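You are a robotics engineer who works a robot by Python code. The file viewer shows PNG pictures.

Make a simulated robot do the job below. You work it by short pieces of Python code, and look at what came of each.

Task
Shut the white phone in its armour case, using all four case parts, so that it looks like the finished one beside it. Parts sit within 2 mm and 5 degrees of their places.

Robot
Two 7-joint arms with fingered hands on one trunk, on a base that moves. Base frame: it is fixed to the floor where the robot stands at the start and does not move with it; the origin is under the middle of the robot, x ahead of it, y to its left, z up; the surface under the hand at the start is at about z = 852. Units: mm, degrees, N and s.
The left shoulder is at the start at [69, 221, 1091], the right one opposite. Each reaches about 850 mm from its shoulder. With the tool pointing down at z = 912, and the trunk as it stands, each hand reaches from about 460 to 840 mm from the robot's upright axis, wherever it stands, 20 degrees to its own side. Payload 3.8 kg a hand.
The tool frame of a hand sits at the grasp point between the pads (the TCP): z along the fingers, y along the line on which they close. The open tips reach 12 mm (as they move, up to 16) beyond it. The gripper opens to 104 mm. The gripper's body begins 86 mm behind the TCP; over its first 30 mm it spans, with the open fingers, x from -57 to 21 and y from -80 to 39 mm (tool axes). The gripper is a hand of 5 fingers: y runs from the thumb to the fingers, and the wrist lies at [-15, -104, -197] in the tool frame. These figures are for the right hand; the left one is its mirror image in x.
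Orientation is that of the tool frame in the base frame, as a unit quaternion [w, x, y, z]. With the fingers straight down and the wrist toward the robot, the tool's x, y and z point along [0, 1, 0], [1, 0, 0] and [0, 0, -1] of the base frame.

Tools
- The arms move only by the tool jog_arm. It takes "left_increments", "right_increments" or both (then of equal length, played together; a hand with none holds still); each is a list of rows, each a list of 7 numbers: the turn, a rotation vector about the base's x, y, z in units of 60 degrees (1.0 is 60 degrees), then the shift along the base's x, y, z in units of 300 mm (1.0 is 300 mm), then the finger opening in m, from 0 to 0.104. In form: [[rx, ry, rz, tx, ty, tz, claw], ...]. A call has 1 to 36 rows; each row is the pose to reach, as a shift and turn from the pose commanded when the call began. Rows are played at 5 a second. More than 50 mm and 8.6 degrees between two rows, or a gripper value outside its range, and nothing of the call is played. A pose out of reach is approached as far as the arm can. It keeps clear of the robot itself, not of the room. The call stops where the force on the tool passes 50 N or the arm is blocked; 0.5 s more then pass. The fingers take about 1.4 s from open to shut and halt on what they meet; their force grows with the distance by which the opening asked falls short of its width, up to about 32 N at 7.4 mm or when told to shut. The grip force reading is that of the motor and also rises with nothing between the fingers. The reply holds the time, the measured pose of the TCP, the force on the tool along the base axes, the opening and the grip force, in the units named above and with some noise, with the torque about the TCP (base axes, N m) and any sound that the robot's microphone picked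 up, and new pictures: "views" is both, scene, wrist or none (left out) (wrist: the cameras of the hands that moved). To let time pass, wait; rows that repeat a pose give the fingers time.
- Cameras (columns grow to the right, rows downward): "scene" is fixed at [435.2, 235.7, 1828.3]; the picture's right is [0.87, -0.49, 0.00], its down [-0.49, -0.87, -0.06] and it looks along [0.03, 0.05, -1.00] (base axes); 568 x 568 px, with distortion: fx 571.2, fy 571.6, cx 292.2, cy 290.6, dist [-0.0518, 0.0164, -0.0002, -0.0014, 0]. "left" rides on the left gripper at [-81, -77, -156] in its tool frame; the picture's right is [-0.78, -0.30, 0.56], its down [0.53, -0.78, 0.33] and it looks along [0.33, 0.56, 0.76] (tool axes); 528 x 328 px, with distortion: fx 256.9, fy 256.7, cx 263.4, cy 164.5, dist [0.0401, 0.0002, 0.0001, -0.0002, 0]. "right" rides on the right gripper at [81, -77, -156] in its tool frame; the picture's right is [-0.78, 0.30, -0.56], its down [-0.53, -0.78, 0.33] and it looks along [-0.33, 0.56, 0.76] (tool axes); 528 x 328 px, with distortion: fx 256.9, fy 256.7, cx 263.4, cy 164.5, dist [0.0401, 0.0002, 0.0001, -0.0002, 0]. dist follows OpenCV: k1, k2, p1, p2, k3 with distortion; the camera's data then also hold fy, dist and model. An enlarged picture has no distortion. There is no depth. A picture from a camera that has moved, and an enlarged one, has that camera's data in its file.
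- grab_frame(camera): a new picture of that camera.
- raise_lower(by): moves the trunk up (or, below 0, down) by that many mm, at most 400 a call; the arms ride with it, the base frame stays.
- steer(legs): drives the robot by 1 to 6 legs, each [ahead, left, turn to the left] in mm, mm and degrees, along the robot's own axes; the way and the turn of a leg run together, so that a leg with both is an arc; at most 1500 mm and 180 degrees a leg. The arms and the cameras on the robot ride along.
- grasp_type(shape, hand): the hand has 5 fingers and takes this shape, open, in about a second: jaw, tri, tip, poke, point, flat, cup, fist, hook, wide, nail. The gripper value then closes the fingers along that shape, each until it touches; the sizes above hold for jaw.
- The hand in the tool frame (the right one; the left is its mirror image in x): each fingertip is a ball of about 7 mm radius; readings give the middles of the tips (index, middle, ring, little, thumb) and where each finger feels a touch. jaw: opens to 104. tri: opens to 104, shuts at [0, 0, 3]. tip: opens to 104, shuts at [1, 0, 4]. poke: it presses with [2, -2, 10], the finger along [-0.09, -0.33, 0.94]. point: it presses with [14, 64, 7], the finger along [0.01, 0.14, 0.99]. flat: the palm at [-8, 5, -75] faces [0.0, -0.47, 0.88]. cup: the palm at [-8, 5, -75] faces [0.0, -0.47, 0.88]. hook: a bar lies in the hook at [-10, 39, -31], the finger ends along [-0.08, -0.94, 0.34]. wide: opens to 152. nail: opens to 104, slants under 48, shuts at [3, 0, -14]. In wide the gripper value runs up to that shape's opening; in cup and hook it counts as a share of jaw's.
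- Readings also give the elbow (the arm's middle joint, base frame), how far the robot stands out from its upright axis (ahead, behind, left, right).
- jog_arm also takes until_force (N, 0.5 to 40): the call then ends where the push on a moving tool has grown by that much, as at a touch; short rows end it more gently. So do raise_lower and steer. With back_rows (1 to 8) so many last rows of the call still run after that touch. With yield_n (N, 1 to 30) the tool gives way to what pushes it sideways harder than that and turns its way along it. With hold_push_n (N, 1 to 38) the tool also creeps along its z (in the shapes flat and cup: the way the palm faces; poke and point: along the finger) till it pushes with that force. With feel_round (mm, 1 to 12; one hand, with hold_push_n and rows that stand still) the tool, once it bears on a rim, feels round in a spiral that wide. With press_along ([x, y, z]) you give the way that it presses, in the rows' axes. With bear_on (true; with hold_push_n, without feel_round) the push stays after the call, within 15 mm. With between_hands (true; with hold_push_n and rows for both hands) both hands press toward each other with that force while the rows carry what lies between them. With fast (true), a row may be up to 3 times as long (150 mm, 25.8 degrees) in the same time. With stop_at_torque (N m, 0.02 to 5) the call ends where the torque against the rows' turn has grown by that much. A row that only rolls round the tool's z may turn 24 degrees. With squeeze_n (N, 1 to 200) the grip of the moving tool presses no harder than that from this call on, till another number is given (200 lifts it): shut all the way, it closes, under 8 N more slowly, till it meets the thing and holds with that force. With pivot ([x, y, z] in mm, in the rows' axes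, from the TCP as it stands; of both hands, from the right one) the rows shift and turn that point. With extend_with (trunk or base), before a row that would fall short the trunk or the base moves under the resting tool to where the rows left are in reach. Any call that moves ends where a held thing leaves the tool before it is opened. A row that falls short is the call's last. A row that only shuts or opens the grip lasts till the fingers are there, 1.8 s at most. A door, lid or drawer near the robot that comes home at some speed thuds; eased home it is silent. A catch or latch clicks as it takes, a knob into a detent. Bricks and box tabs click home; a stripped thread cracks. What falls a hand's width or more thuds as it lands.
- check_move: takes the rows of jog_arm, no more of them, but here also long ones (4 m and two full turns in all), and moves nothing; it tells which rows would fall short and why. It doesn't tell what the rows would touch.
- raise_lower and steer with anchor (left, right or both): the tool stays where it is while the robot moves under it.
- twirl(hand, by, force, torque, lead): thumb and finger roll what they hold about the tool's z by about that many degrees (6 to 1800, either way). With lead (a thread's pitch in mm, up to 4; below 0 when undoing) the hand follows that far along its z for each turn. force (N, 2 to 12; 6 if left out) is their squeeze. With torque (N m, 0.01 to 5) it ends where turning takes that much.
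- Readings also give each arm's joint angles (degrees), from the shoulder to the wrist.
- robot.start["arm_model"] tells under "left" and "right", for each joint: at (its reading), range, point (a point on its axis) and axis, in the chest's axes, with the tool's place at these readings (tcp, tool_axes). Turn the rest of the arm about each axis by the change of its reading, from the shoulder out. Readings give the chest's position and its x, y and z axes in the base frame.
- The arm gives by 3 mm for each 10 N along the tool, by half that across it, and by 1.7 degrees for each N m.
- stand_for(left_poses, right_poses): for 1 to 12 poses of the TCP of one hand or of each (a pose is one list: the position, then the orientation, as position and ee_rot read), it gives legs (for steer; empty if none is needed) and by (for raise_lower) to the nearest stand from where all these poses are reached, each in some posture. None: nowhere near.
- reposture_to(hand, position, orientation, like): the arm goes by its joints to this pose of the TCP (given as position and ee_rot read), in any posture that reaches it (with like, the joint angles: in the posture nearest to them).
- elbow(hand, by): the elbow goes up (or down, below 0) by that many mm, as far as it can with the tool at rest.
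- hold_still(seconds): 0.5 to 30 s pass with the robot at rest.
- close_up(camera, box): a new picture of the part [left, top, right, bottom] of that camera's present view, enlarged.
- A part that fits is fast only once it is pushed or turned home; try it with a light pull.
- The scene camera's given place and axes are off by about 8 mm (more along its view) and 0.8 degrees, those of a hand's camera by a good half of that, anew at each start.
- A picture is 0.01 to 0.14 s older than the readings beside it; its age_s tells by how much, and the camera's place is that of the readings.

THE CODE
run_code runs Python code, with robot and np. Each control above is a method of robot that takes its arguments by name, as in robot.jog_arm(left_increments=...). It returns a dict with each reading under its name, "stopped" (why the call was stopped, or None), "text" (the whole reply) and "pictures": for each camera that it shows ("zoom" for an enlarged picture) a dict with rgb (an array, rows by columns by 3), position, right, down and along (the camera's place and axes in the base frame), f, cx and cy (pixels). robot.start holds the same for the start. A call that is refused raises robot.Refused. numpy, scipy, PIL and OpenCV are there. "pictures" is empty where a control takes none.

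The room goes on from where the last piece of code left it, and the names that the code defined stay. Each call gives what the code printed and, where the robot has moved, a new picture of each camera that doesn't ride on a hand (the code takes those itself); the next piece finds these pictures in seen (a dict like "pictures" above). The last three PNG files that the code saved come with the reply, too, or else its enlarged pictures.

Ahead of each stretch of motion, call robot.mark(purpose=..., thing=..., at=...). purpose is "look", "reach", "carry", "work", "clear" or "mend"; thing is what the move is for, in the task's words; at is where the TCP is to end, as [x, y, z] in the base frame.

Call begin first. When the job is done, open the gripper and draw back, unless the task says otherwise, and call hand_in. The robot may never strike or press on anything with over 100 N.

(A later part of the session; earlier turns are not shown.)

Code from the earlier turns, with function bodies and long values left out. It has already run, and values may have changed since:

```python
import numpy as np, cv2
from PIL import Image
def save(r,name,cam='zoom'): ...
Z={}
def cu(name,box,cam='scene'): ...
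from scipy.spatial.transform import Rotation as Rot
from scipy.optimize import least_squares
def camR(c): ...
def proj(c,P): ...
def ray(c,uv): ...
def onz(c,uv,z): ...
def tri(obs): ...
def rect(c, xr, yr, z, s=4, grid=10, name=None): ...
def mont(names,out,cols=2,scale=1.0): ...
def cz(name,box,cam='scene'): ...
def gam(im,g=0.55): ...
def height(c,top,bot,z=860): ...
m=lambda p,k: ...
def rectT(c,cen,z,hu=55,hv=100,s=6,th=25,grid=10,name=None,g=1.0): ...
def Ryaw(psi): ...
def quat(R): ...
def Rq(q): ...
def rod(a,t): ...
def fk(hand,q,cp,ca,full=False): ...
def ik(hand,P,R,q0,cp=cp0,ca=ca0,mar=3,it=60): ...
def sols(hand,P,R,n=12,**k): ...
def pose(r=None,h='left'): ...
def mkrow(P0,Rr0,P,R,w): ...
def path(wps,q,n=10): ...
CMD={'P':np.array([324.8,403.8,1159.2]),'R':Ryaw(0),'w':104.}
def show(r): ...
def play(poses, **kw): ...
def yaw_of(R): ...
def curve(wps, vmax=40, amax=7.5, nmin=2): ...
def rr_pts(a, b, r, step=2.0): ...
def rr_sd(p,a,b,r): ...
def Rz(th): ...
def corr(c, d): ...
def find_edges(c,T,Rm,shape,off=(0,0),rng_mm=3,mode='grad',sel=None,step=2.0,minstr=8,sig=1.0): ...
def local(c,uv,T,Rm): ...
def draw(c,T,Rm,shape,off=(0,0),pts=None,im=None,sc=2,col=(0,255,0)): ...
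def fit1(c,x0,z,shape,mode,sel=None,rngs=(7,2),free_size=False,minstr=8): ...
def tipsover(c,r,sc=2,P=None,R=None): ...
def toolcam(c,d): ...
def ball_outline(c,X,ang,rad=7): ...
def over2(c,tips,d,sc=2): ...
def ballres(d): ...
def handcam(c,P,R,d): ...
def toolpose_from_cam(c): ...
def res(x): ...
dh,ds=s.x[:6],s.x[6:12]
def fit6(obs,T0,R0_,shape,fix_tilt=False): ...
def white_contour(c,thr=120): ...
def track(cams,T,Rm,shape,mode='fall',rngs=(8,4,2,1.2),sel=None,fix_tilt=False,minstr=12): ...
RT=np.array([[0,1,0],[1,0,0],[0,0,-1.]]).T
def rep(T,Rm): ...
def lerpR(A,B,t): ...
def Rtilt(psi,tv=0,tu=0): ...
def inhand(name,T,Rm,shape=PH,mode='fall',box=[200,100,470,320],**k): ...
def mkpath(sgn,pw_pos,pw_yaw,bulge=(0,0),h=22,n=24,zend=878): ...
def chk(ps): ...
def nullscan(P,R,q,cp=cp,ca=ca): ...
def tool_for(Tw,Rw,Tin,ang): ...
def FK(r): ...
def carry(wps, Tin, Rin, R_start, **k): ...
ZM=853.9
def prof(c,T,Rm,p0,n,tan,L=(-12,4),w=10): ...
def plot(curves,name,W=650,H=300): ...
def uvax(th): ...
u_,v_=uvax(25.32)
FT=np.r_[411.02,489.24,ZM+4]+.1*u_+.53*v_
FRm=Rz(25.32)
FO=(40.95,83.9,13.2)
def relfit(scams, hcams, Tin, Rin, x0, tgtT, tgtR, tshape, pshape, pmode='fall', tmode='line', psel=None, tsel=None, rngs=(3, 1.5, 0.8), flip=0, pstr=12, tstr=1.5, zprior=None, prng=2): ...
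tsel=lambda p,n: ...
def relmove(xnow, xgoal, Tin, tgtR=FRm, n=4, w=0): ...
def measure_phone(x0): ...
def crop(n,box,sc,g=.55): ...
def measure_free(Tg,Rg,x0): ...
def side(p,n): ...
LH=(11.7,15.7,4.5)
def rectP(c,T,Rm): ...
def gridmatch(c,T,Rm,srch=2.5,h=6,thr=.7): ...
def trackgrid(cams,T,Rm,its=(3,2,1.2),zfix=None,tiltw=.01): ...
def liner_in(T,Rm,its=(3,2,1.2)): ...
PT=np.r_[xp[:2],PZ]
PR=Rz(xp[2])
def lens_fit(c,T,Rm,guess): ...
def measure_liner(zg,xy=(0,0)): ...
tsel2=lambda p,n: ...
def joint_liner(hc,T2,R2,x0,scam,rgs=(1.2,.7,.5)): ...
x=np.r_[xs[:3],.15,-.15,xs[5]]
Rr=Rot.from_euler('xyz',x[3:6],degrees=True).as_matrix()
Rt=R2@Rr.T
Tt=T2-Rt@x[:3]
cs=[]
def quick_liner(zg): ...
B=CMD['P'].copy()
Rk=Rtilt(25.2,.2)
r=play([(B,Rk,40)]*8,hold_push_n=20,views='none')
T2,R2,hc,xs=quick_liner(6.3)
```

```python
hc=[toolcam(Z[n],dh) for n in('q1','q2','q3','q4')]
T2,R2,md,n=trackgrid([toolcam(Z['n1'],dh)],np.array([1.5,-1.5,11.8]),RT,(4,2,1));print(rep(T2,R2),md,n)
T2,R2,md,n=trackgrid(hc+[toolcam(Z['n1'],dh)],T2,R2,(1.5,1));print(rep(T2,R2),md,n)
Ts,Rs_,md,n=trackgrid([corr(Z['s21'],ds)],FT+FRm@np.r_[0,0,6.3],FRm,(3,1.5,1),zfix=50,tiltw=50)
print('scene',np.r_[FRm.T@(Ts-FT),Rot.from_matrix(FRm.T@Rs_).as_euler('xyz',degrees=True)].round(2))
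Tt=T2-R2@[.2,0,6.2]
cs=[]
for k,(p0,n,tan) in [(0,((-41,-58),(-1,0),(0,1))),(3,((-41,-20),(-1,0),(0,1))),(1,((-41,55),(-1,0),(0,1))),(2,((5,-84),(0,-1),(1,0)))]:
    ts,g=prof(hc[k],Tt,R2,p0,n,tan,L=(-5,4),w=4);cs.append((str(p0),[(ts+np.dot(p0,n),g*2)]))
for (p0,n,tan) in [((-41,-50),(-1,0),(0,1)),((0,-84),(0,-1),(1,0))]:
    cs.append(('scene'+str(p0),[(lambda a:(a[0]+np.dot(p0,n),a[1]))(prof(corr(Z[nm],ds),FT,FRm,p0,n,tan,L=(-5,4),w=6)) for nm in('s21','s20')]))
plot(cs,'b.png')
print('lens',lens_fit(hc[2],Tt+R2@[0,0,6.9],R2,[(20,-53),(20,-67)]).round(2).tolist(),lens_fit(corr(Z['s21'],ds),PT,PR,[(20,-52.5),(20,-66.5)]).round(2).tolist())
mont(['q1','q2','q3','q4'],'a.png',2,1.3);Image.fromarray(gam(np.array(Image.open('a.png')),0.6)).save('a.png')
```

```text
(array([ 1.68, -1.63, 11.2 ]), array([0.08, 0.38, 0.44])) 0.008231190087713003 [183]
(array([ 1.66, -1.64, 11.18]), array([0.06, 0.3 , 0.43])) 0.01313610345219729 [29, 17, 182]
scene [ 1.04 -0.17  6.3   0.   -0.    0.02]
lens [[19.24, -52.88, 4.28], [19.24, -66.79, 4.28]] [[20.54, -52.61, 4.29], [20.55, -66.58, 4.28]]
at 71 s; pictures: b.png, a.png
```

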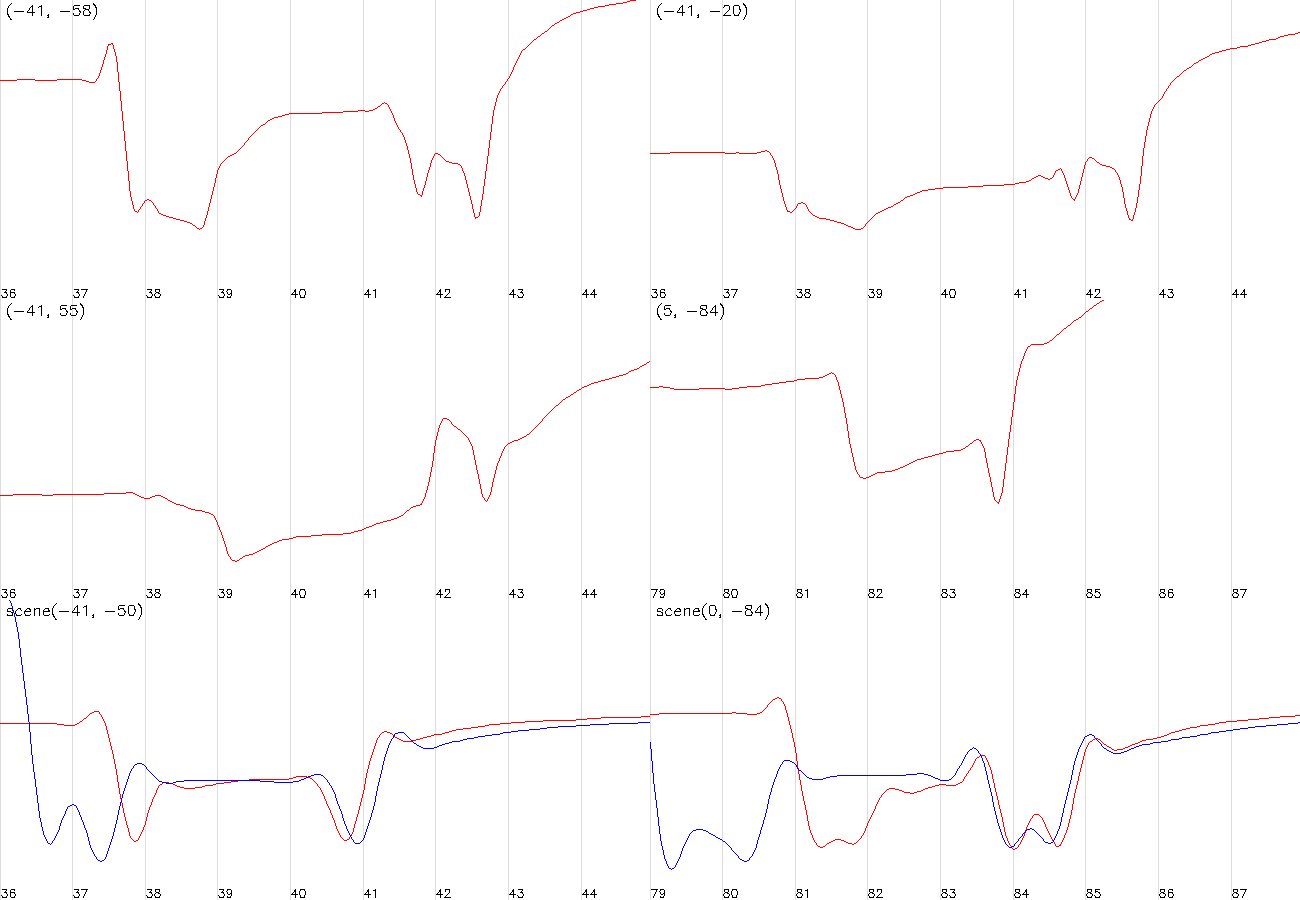

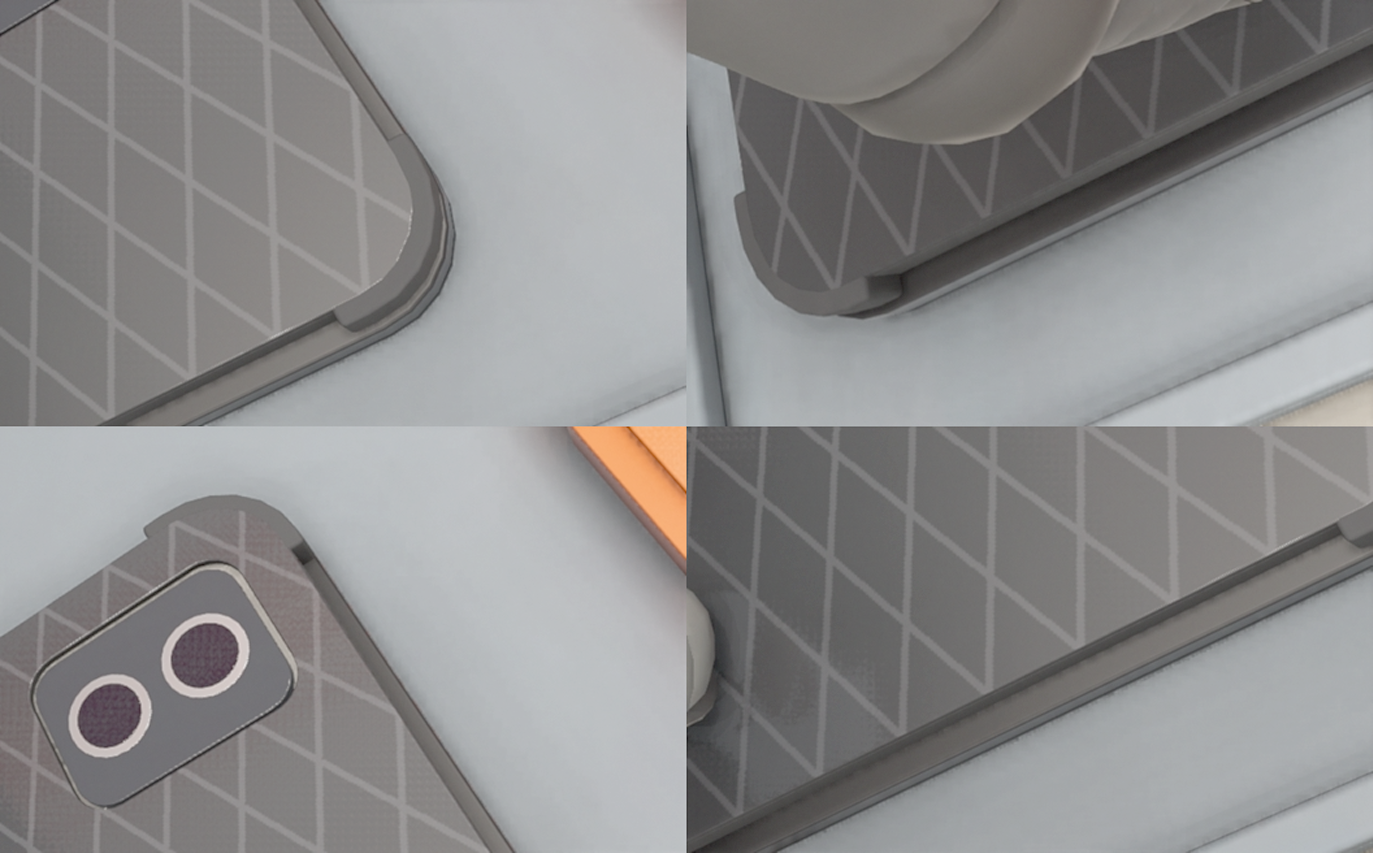

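```python
cz('b1',[244,208,364,328])
c=corr(Z['b1'],ds)
xb,e,sd=fit1(c,(497,309,25.3),ZM+7.3,FO,'orange',rngs=(5,2,1),free_size=True,minstr=10);print('outer',xb.round(2),len(e),sd)
xb2,e,sd=fit1(c,xb[:3],ZM+8.4,(36.9,79.8,9.3),'line',rngs=(1.5,1,.6),free_size=True,minstr=.7);print('plate',xb2.round(2),len(e),sd)
BT=np.r_[xb2[:2],ZM+8.4];BR=Rz(xb2[2])
def fitoff(c,T,Rm,off,shape,mode,rngs=(2,1,.6),minstr=.7,circle=False):
    y=np.r_[off,shape]
    sh=(lambda y:(y[2],y[2],y[2])) if circle else (lambda y:y[2:5])
    for rg in rngs:
        e=find_edges(c,T,Rm,sh(y),off=y[:2],rng_mm=rg,mode=mode,minstr=minstr,step=1);q=local(c,e,T,Rm)
        s=least_squares(lambda y:rr_sd(q-y[:2],*sh(y)),y,loss='cauchy',f_scale=.15);y=s.x
    return y.round(2),len(e),np.median(np.abs(s.fun)).round(3)
print('recess',fitoff(c,BT,BR,(0,8),(19.3,19.3,19.3),'line',circle=True))
print('hole',fitoff(c,BT,BR,(19.9,-59.8),LH,'unorange',minstr=8))
print((c['position']-BT)@BR)
rectT(c,BT[:2],BT[2],s=6,th=xb2[2],name='a.png',hu=65,hv=95,grid=10)
cz('b2',[375,100,528,215],'left');Image.fromarray(Z['b2']['rgb']).resize((1056,656),Image.BICUBIC).save('b.png')
```

```text
outer [496.02 309.36  25.33  41.23  83.99  13.48] 238 0.03100393506945415
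plate [496.05 309.42  25.34  36.8   79.6   10.08] 222 0.03589817343684939
recess (array([ 0.03,  7.92, 19.28, 19.3 , 19.3 ]), 120, np.float64(0.043))
hole (array([ 19.88, -59.74,  11.41,  15.43,   4.97]), 96, np.float64(0.014))
[-85.51960869 -39.89219321 955.67120097]
at 71 s; pictures: a.png, b.png
```

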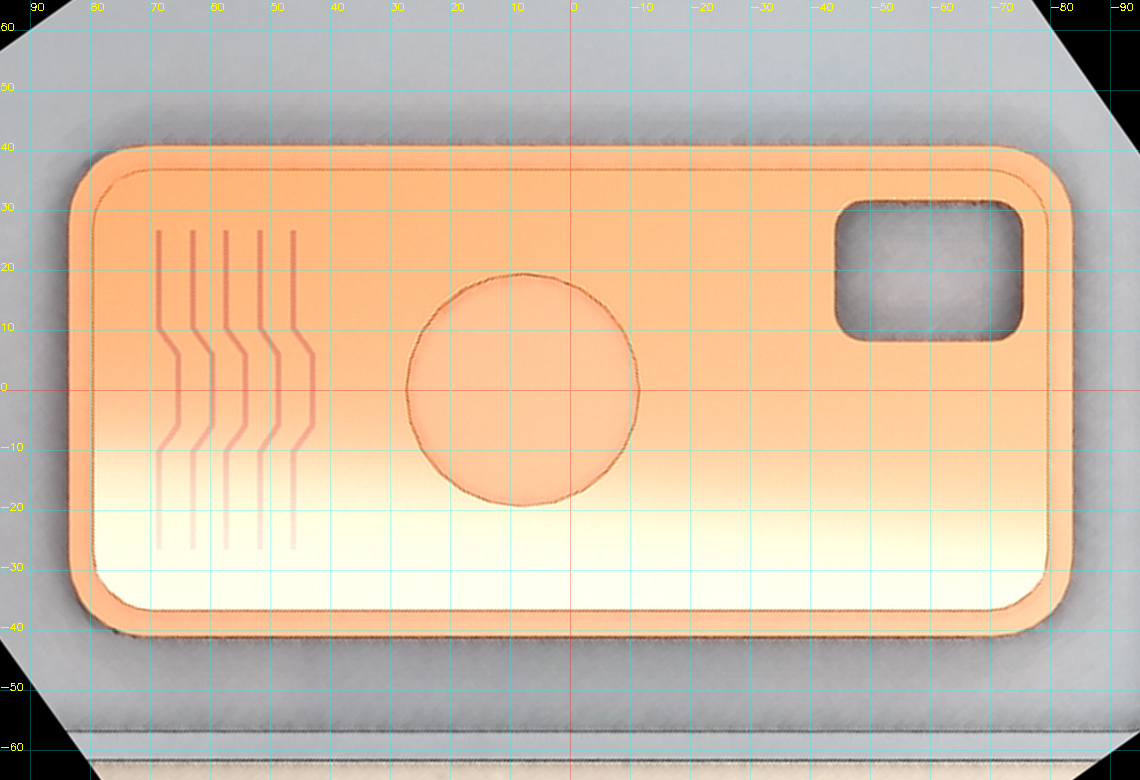

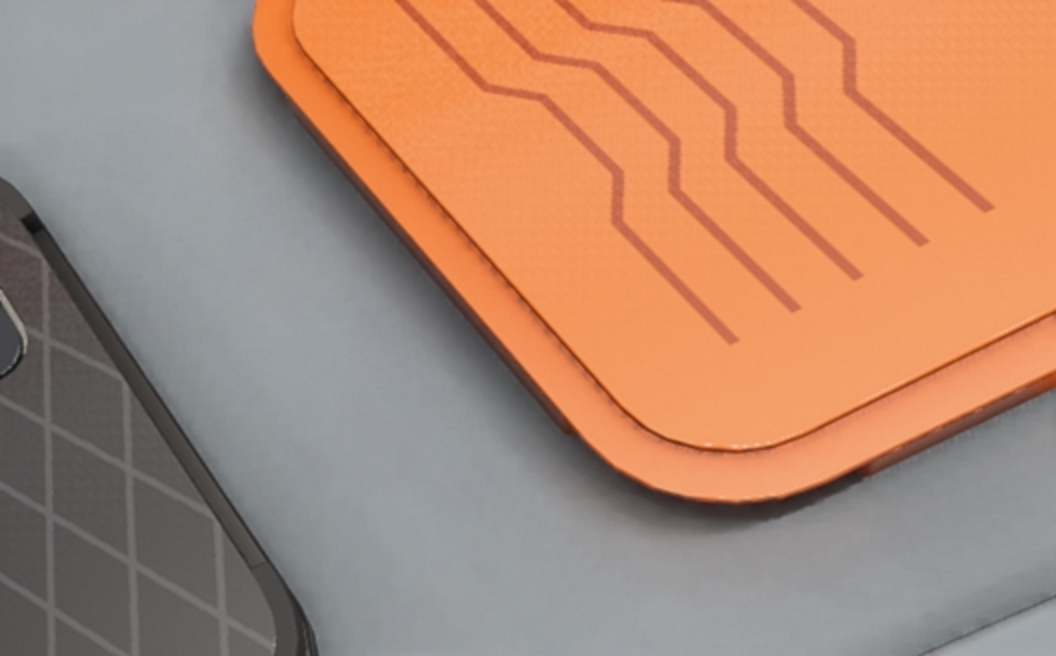

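```python
robot.mark(purpose='reach',thing='orange back shell',at=[float(BT[0]),float(BT[1]),867])
Pn=FK(r)[0];CMD['P']=Pn-[0,0,9];P0_=CMD['P'].copy();CMD['R']=Ryaw(25.2)
Pe=np.r_[BT[:2]+[1.5,.8],884]
wp=[(P0_,25.2,40),(P0_+[1,-2,19],25.2,87),(np.r_[(P0_*.4+Pe*.6)[:2],893],25.3,87),(Pe,25.4,87)]
ps=[(P,Rtilt(yaw_of(R),.5),87 if P[2]>883 or i>3 else 40) for i,(P,R,w) in enumerate(curve(wp,vmax=24))]
t=chk(ps);print(len(ps),t)
if t.startswith('every'):
    r=play(ps,views='none');print(FK(r)[0]);CMD['P']=FK(r)[0].copy()
BP=(36.8,79.6,10.0);BC=(19.3,19.3,19.3);BCo=(0,7.92);BH=(11.6,15.6,5.0);BHo=(19.88,-59.74)
def trackmulti(cams,T,Rm,curves,rngs=(3,1.5,.8,.5),zfix=0,tiltw=.01):
    # curves: (shape, offset, dz, mode, sel, minstr)
    for rg in rngs:
        obs=[]
        for c in cams:
            for sh,of,dz,mode,sel,ms in curves:
                e=find_edges(c,T+Rm@[0,0,dz],Rm,sh,off=of,rng_mm=rg,mode=mode,sel=sel,minstr=ms,step=1.5)
                if len(e): obs.append((c,e,sh,of,dz))
        T0,R0_=T,Rm
        def f(y):
            Rr=Rot.from_rotvec(np.radians(y[3:])).as_matrix()@R0_
            a=np.concatenate([rr_sd(local(c,e,T0+y[:3]+Rr@[0,0,dz],Rr)-of,*sh) for c,e,sh,of,dz in obs]);k=.15*rg
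            return np.r_[np.sign(a)*k*np.sqrt(np.log1p((a/k)**2)),y[3:5]*tiltw,y[2]*zfix]
        s=least_squares(f,np.zeros(6))
        T,Rm=T0+s.x[:3],Rot.from_rotvec(np.radians(s.x[3:])).as_matrix()@R0_
    return T,Rm,np.median(np.abs(s.fun)),obs
if True:
    cz('k1',[200,100,470,320],'left');cz('k2',[310,115,420,195],'left');cz('k3',[330,175,430,255],'left');cz('k4',[185,270,280,328],'left')
    mont(['k1','k2','k3','k4'],'a.png',2,1.3)
```

```text
12 every row is in reach
t 74.2 stopped None P [498.2 311.9 880.4] yaw/pitch/roll [25.48 -0.56  0.46] F [-0.1, 0.7, 0.9] T [-0.05, 0.02, -0.02] w 88.4 gf 0.0
  tips [[-8.7, 50.9, 4.6], [7.9, 50.4, 4.1], [25.4, -7.3, -54.3], [36.2, -8.2, -61.9], [0.0, -50.9, 3.6]] q [-26.7, 109.6, 31.9, 126.7, 58.1, -67.2, 85.9]
   {"left joints allow a turn about the tool's z of": [230.0, -110.0]}
[499.47648771 312.32844423 881.46038084]
at 74 s; pictures: scene, a.png
```

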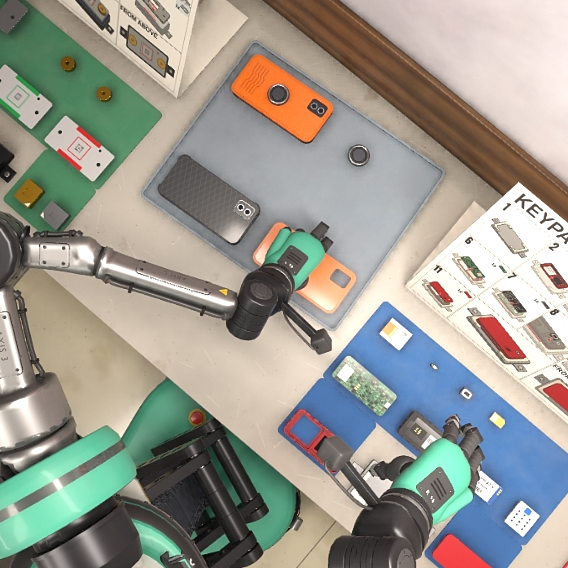

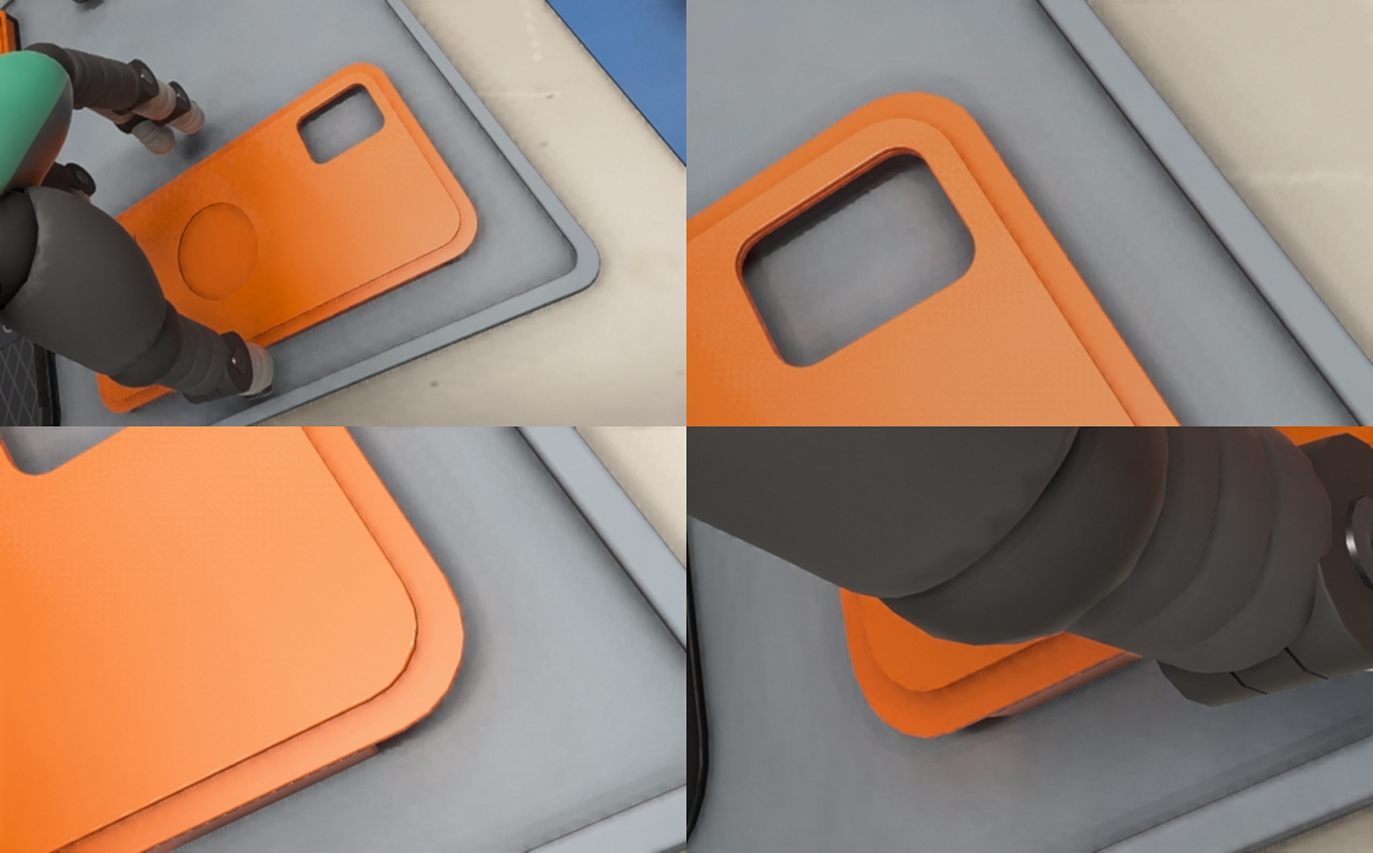

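```python
BO_=(41.1,83.95,13.4)
selO=lambda p,n:(p[:,0]>30)&(p[:,1]<-15)|(p[:,1]<-72)|(p[:,1]>73)&(p[:,0]<-22)|(p[:,0]>40)&(p[:,1]>15)&(p[:,1]<35)
selH=lambda p,n:(n[:,0]<-.3)|(n[:,1]<-.9)
CB=[(BO_,np.zeros(2),0,'orange',selO,8),(BH,np.array(BHo),1.1,'unorange',selH,8)]
Pn,Rn=FK(r);T=Rn.T@(BT+[0,0,.1]-Pn);Rm=Rn.T@BR;print(rep(T,Rm))
hc=[toolcam(Z[n],dh) for n in('k1','k2','k3','k4')]
T,Rm,md,obs=trackmulti(hc,T,Rm,CB,rngs=(4,2,1,.6));print(rep(T,Rm),md)
ims=[]
for c in hc:
    im=draw(c,T,Rm,BO_,sc=1.3);im=draw(c,T+Rm@[0,0,1.1],Rm,BH,off=BHo,im=im,sc=1.3);im=draw(c,T+Rm@[0,0,1.1],Rm,BP,im=im,sc=1.3,col=(0,0,255));im=draw(c,T+Rm@[0,0,1.1],Rm,BC,off=BCo,im=im,sc=1.3,col=(0,0,255));ims.append(im)
Image.fromarray(np.vstack([np.hstack(ims[:2]),np.hstack(ims[2:])])).save('a.png')
print((hc[0]['position']-T)@Rm)
cs=[]
for k,(p0,n,tan,L) in [(2,((-41,-58),(-1,0),(0,1),(-6,4))),(1,((20,-59),(1,0),(0,1),(6,24))),(3,((-41,58),(-1,0),(0,1),(-6,4))),(3,((-25,84),(0,1),(1,0),(-8,3)))]:
    ts,g=prof(hc[k],T,Rm,p0,n,tan,L=L,w=3);cs.append((str(p0),[(ts+np.dot(p0,n),g)]))
plot(cs,'b.png')
print('skirt',height(dict(Z['k4']),((968-686)/1.3,(713-426)/1.3),((1000-686)/1.3,(717-426)/1.3)))
```

```text
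(array([-1.24, -4.59, 19.  ]), array([-0.25,  0.74, -0.1 ]))
(array([-1.4 , -2.29, 19.22]), array([-0.03,  0.78,  0.06])) 0.019761500780586302
[-76.1254138  -85.61441905 175.88153808]
skirt (np.float64(5.1), array([-0.7, -5.7]))
at 74 s; pictures: a.png, b.png
```

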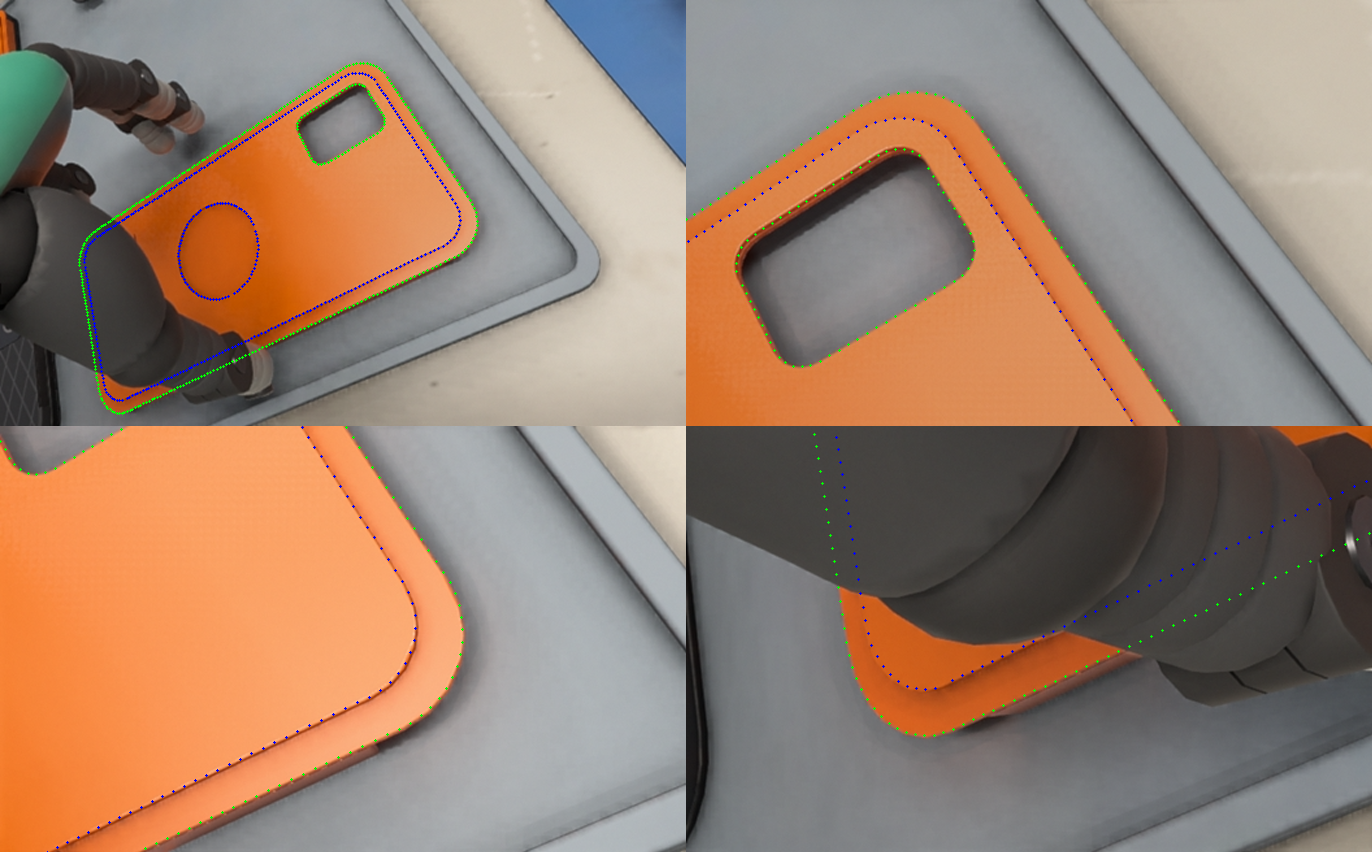

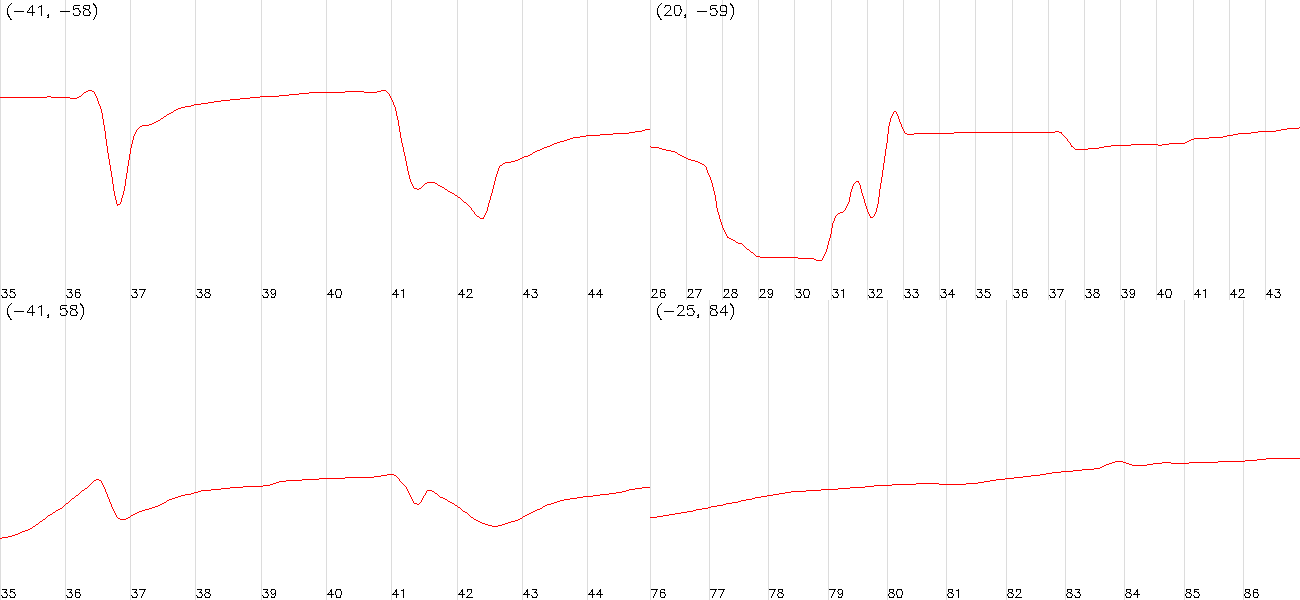

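```python
Rn=CMD['R'].copy();Pg,Rg=tool_for(CMD['P']+Rn@T,Rn@Rm,(0,-1.6,5.3),(0,.45,.3))
B=CMD['P'].copy()
ps=[(B+(Pg-B)*np.array([t2,t2,t]),lerpR(Rn,Rg,t2),87) for t,t2 in[(.15,.6),(.4,1),(.65,1),(.87,1),(1,1)]]
r=play(ps,views='none',until_force=5)
def back_in(T,Rm,rngs=(3,1.5,.8,.5)):
    cz('k1',[200,100,470,320],'left');cz('k2',[305,110,415,190],'left');cz('k3',[325,175,425,255],'left');cz('k4',[175,270,270,328],'left')
    hc=[toolcam(Z[n],dh) for n in('k1','k2','k3','k4')]
    T,Rm,md,obs=trackmulti(hc,T,Rm,CB,rngs=rngs);print('back in hand',rep(T,Rm),round(md,3))
    Image.fromarray(draw(hc[0],T,Rm,BO_)).save('a.png');return T,Rm
CMD['R']=Rg
T,Rm=back_in(np.array([0,-1.6,5.3]),RT)
```

```text
t 76.0 stopped stopped in row 5 (left hand): the force on the tool changed by as much as was asked; the commanded pose now lies on the row's line, as far along as the tool got P [498.4 310.3 868.9] yaw/pitch/roll [25.16 -0.38  0.17] F [0.7, 0.9, 0.4] T [-0.07, 0.05, 0.0] w 88.5 gf 0.0
  tips [[-8.7, 50.9, 4.6], [7.9, 50.4, 4.1], [25.4, -7.3, -54.3], [36.2, -8.2, -61.9], [-0.6, -52.5, 2.8]] q [-28.3, 110.2, 31.3, 126.5, 56.9, -65.7, 87.2]
   {'left_touch': [None, None, None, None, [-2.4, -58.6, 9.8]], "left joints allow a turn about the tool's z of": [230.0, -110.0], 'stopped in row 5 (left hand)': "the force on the tool changed by as much as was asked; the commanded pose now lies on the row's line, as far along as the tool got"}
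back in hand (array([-0.06, -0.85,  7.38]), array([0.11, 0.43, 0.37])) 0.016
at 76 s; pictures: scene, a.png
```

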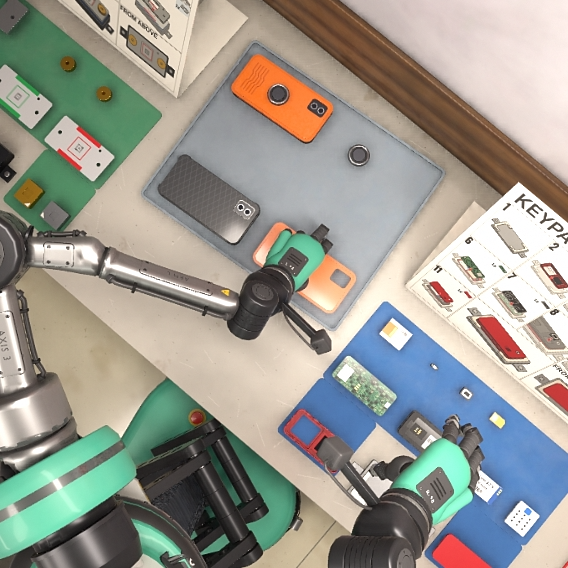

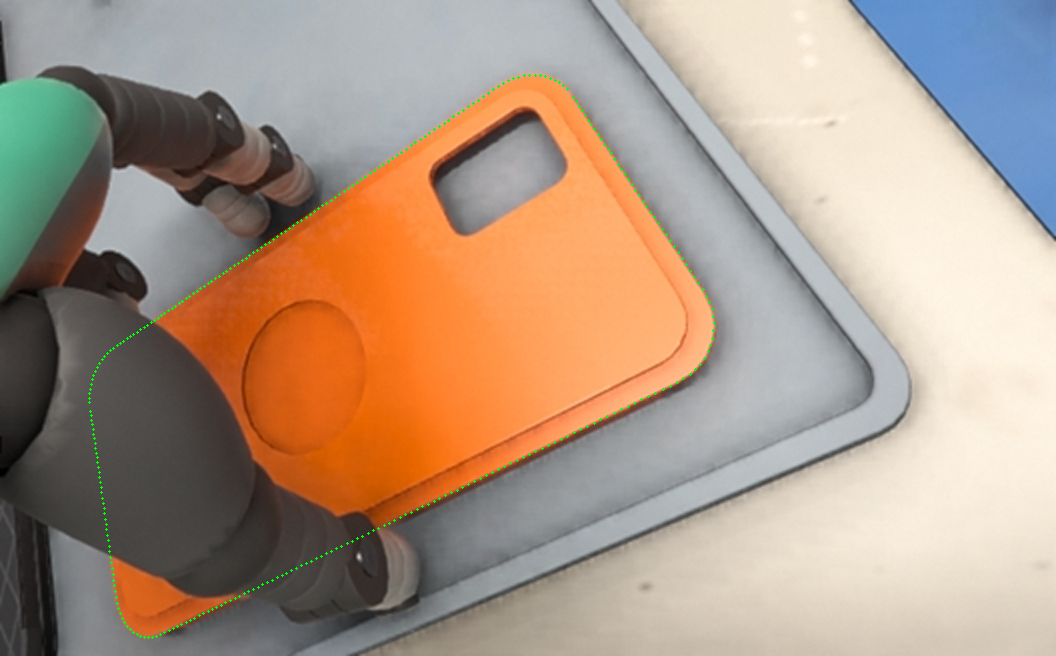

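```python
B=CMD['P'].copy()
r=play([(B+1.5*u_+[0,0,.2],Rg,87),(B+2.4*u_-[0,0,.5],Rg,87),(B+2.4*u_-[0,0,1.7],Rg,87),(B+2*u_-[0,0,2.4],Rg,87)],views='none',until_force=5);CMD['R']=Rg
T,Rm=back_in(np.array([0,-2.6,5.]),Rm)
```

```text
t 77.0 stopped None P [501.  310.8 866.4] yaw/pitch/roll [25.16 -0.4   0.42] F [-0.8, 1.4, 1.8] T [-0.01, -0.04, 0.02] w 87.4 gf 0.0
  tips [[-8.7, 50.9, 4.6], [7.9, 50.4, 4.1], [25.4, -7.3, -54.3], [36.2, -8.2, -61.9], [-0.6, -52.5, 2.8]] q [-28.8, 110.5, 31.2, 126.1, 56.4, -65.3, 87.6]
   {'left_touch': [None, [11.1, 50.9, 12.2], None, None, None], "left joints allow a turn about the tool's z of": [230.0, -110.0]}
back in hand (array([ 0.05, -2.33,  4.99]), array([0.1 , 0.61, 0.43])) 0.016
at 77 s; pictures: scene, a.png
```

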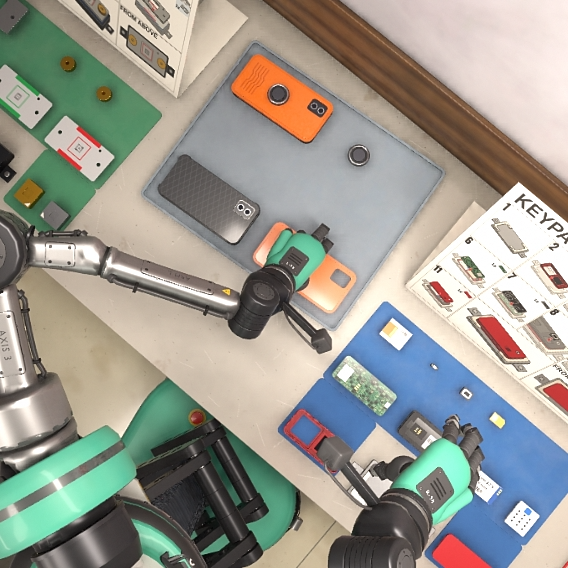

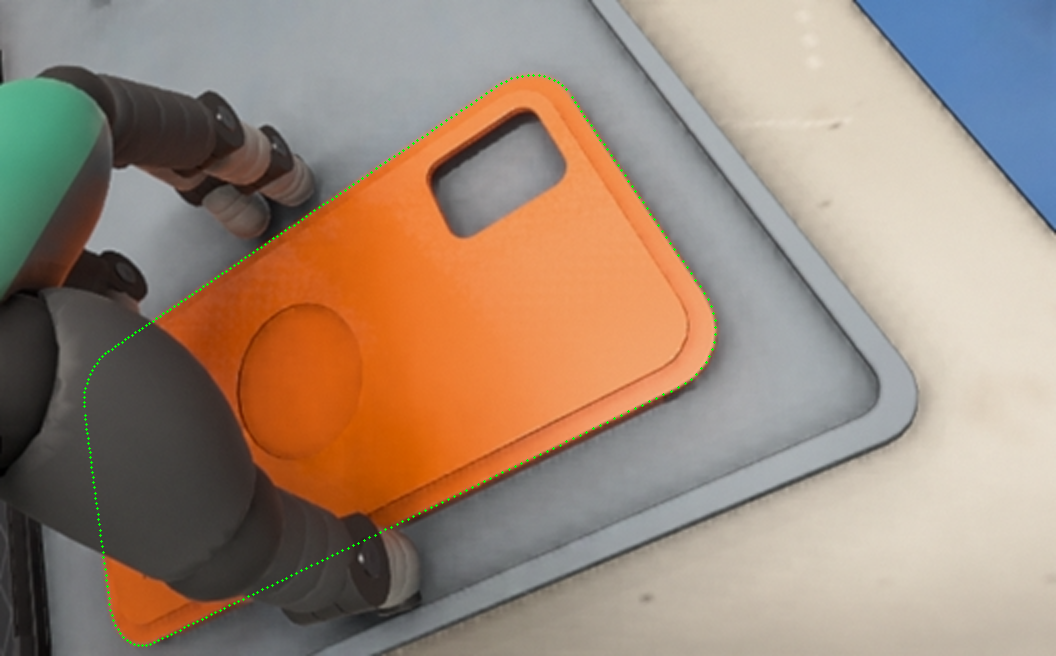

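```python
B=CMD['P']-[0,0,.3];Rg=Rot.from_rotvec(np.radians(-.4*v_)).as_matrix()@Rg
r=play([(B,Rg,87)]+[(B,Rg,0)]*7,squeeze_n=3.5,hold_push_n=2.5,views='none');CMD['R']=Rg
T,Rm=back_in(T,Rm)
cz('n5',[212,140,300,195],'left');cz('n7',[245,245,333,300],'left');Image.fromarray(np.hstack([Z['n5']['rgb'],Z['n7']['rgb']])).save('b.png')
```

```text
t 79.0 stopped None P [500.9 310.7 865.8] yaw/pitch/roll [25.16 -0.37  0.58] F [-1.2, -0.2, 1.6] T [0.02, -0.04, -0.02] w 77.3 gf 3.9
  tips [[-8.8, 46.3, 3.7], [7.6, 46.1, 3.9], [24.9, -6.2, -61.4], [37.4, -6.9, -66.5], [-0.1, -47.1, 4.1]] q [-28.8, 110.6, 31.1, 126.2, 56.2, -65.3, 87.8]
   {'left_mean force': [-0.03, 0.19, 2.65], 'left_touch': [[-8.7, 40.7, 4.6], [8.7, 40.9, 5.9], None, None, [0.2, -41.4, 3.8]], "left joints allow a turn about the tool's z of": [230.0, -110.0]}
back in hand (array([0.14, 0.41, 4.36]), array([0.01, 0.83, 0.49])) 0.015
at 79 s; pictures: scene, a.png, b.png
```

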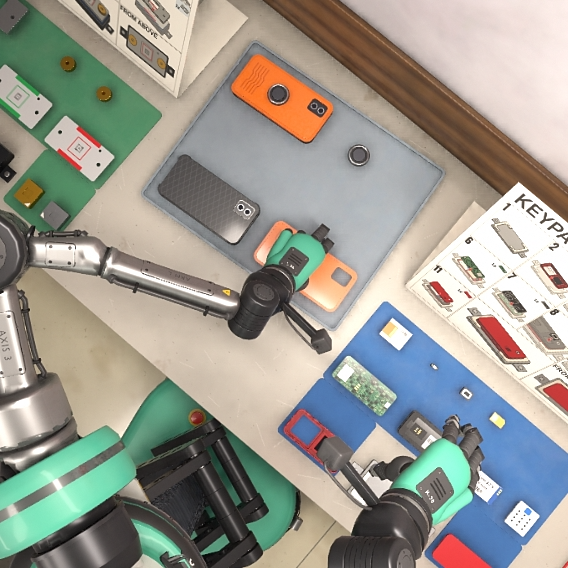

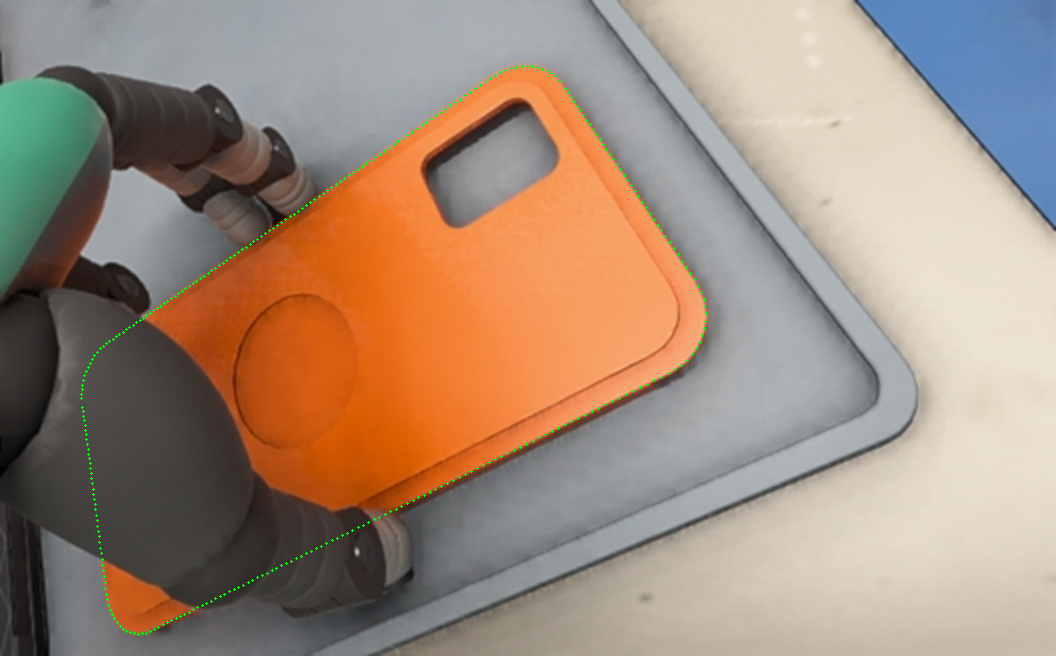

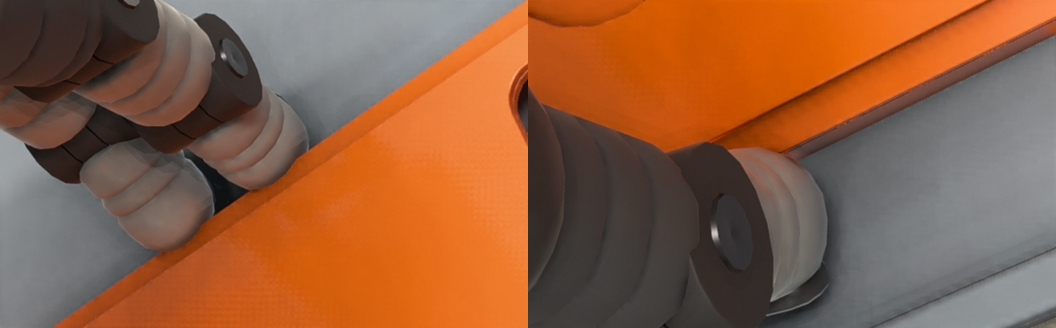

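```python
robot.mark(purpose='carry',thing='orange back shell onto the liner',at=[412,490,873])
B=CMD['P'].copy()
r=play([(B+[0,0,z],Rg,0) for z in(.8,1.8,3.2,5,7,8)],views='none');print(FK(r)[0])
T,Rm=back_in(T,Rm)
cz('n5',[212,140,300,195],'left');cz('n7',[245,245,333,300],'left');Image.fromarray(np.hstack([Z['n5']['rgb'],Z['n7']['rgb']])).save('b.png')
```

```text
t 80.9 stopped None P [499.6 311.1 873.7] yaw/pitch/roll [25.16 -0.4   0.42] F [-0.3, 0.4, 0.7] T [-0.04, 0.03, 0.0] w 61.4 gf 3.5
  tips [[-8.3, 36.9, 4.9], [8.0, 38.3, 3.3], [24.6, -6.1, -61.9], [37.4, -6.9, -66.5], [0.3, -37.3, 2.8]] q [-27.6, 110.0, 31.3, 126.5, 57.3, -66.1, 86.6]
   {'left_touch': [[-8.8, 37.3, 11.1], [3.6, 37.4, 11.2], None, None, [-1.2, -38.8, 10.5]], "left joints allow a turn about the tool's z of": [230.0, -110.0]}
[499.1113932  311.65259276 873.42589874]
back in hand (array([-0.61,  1.24, 11.92]), array([0.57, 0.23, 0.49])) 0.018
at 81 s; pictures: scene, a.png, b.png
```

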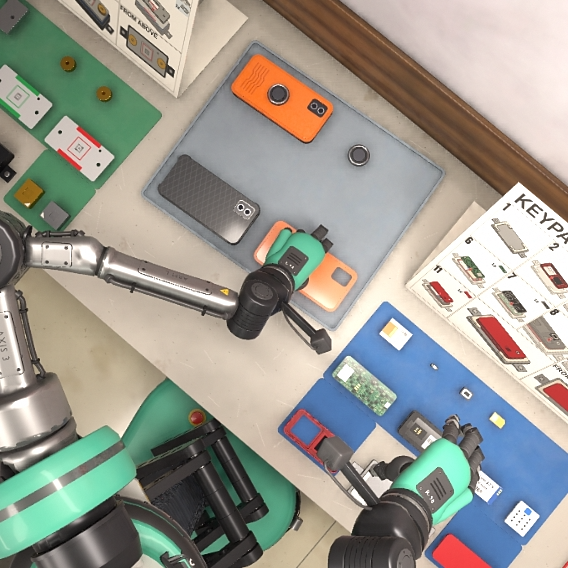

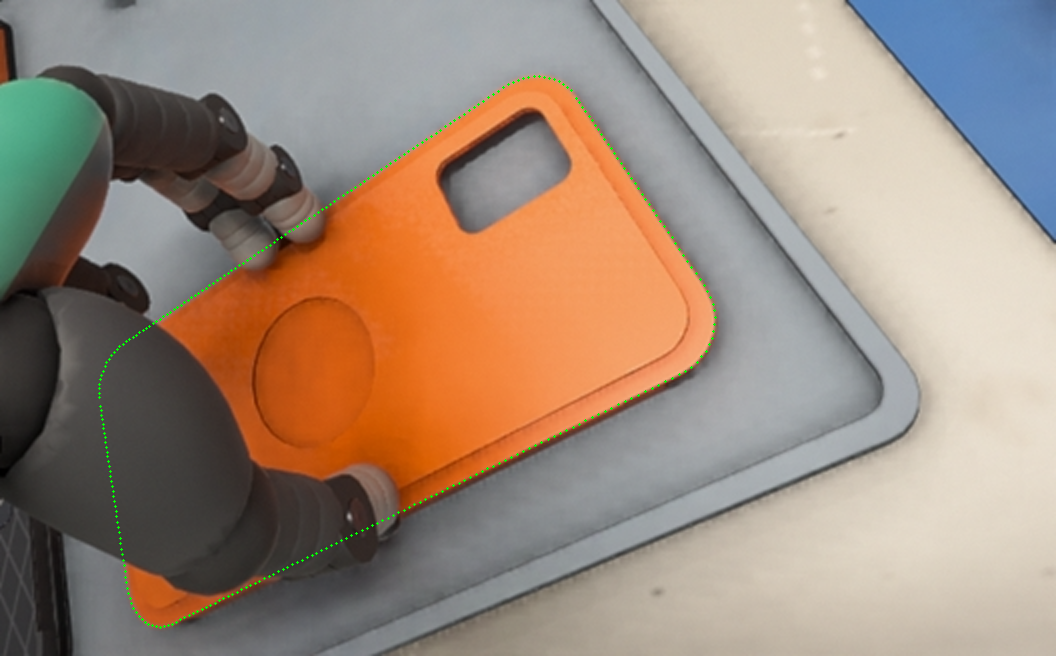

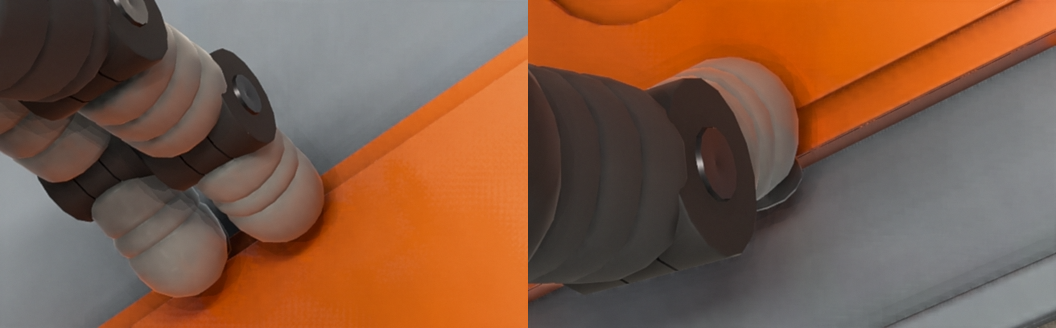

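```python
robot.mark(purpose='mend',thing='orange back shell: take it by the nails at its raised panel',at=[502,313,873])
B=CMD['P'].copy();Rg2=Rot.from_rotvec(np.radians(.15*v_)).as_matrix()@Rg
r=play([(B,Rg,66),(B+[0,0,1.5]+1*u_,Rg2,66),(B+[0,0,2.2]+3*u_,Rg2,59.5),(B+[0,0,2.2]+3.2*u_,Rg2,59.5),(B+[0,0,2.2]+3.2*u_,Rg2,59.5)],views='none')
T,Rm=back_in(T+[0,-3,2],Rm)
cz('n5',[212,140,300,195],'left');cz('n7',[245,235,333,290],'left');Image.fromarray(np.hstack([Z['n5']['rgb'],Z['n7']['rgb']])).save('b.png')
```

```text
t 82.7 stopped None P [502.9 312.5 876.7] yaw/pitch/roll [25.16 -0.4   0.42] F [0.5, 0.5, -0.1] T [-0.02, -0.02, 0.01] w 59.4 gf 0.3
  tips [[-8.3, 36.6, 3.6], [9.1, 36.9, 4.1], [25.2, -7.4, -56.6], [36.4, -7.8, -61.8], [0.3, -37.3, 2.8]] q [-27.6, 110.4, 31.6, 125.7, 57.9, -65.8, 86.2]
   {"left joints allow a turn about the tool's z of": [230.0, -110.0]}
back in hand (array([-0.16, -2.97, 13.97]), array([0.03, 0.74, 0.52])) 0.02
at 83 s; pictures: scene, a.png, b.png
```

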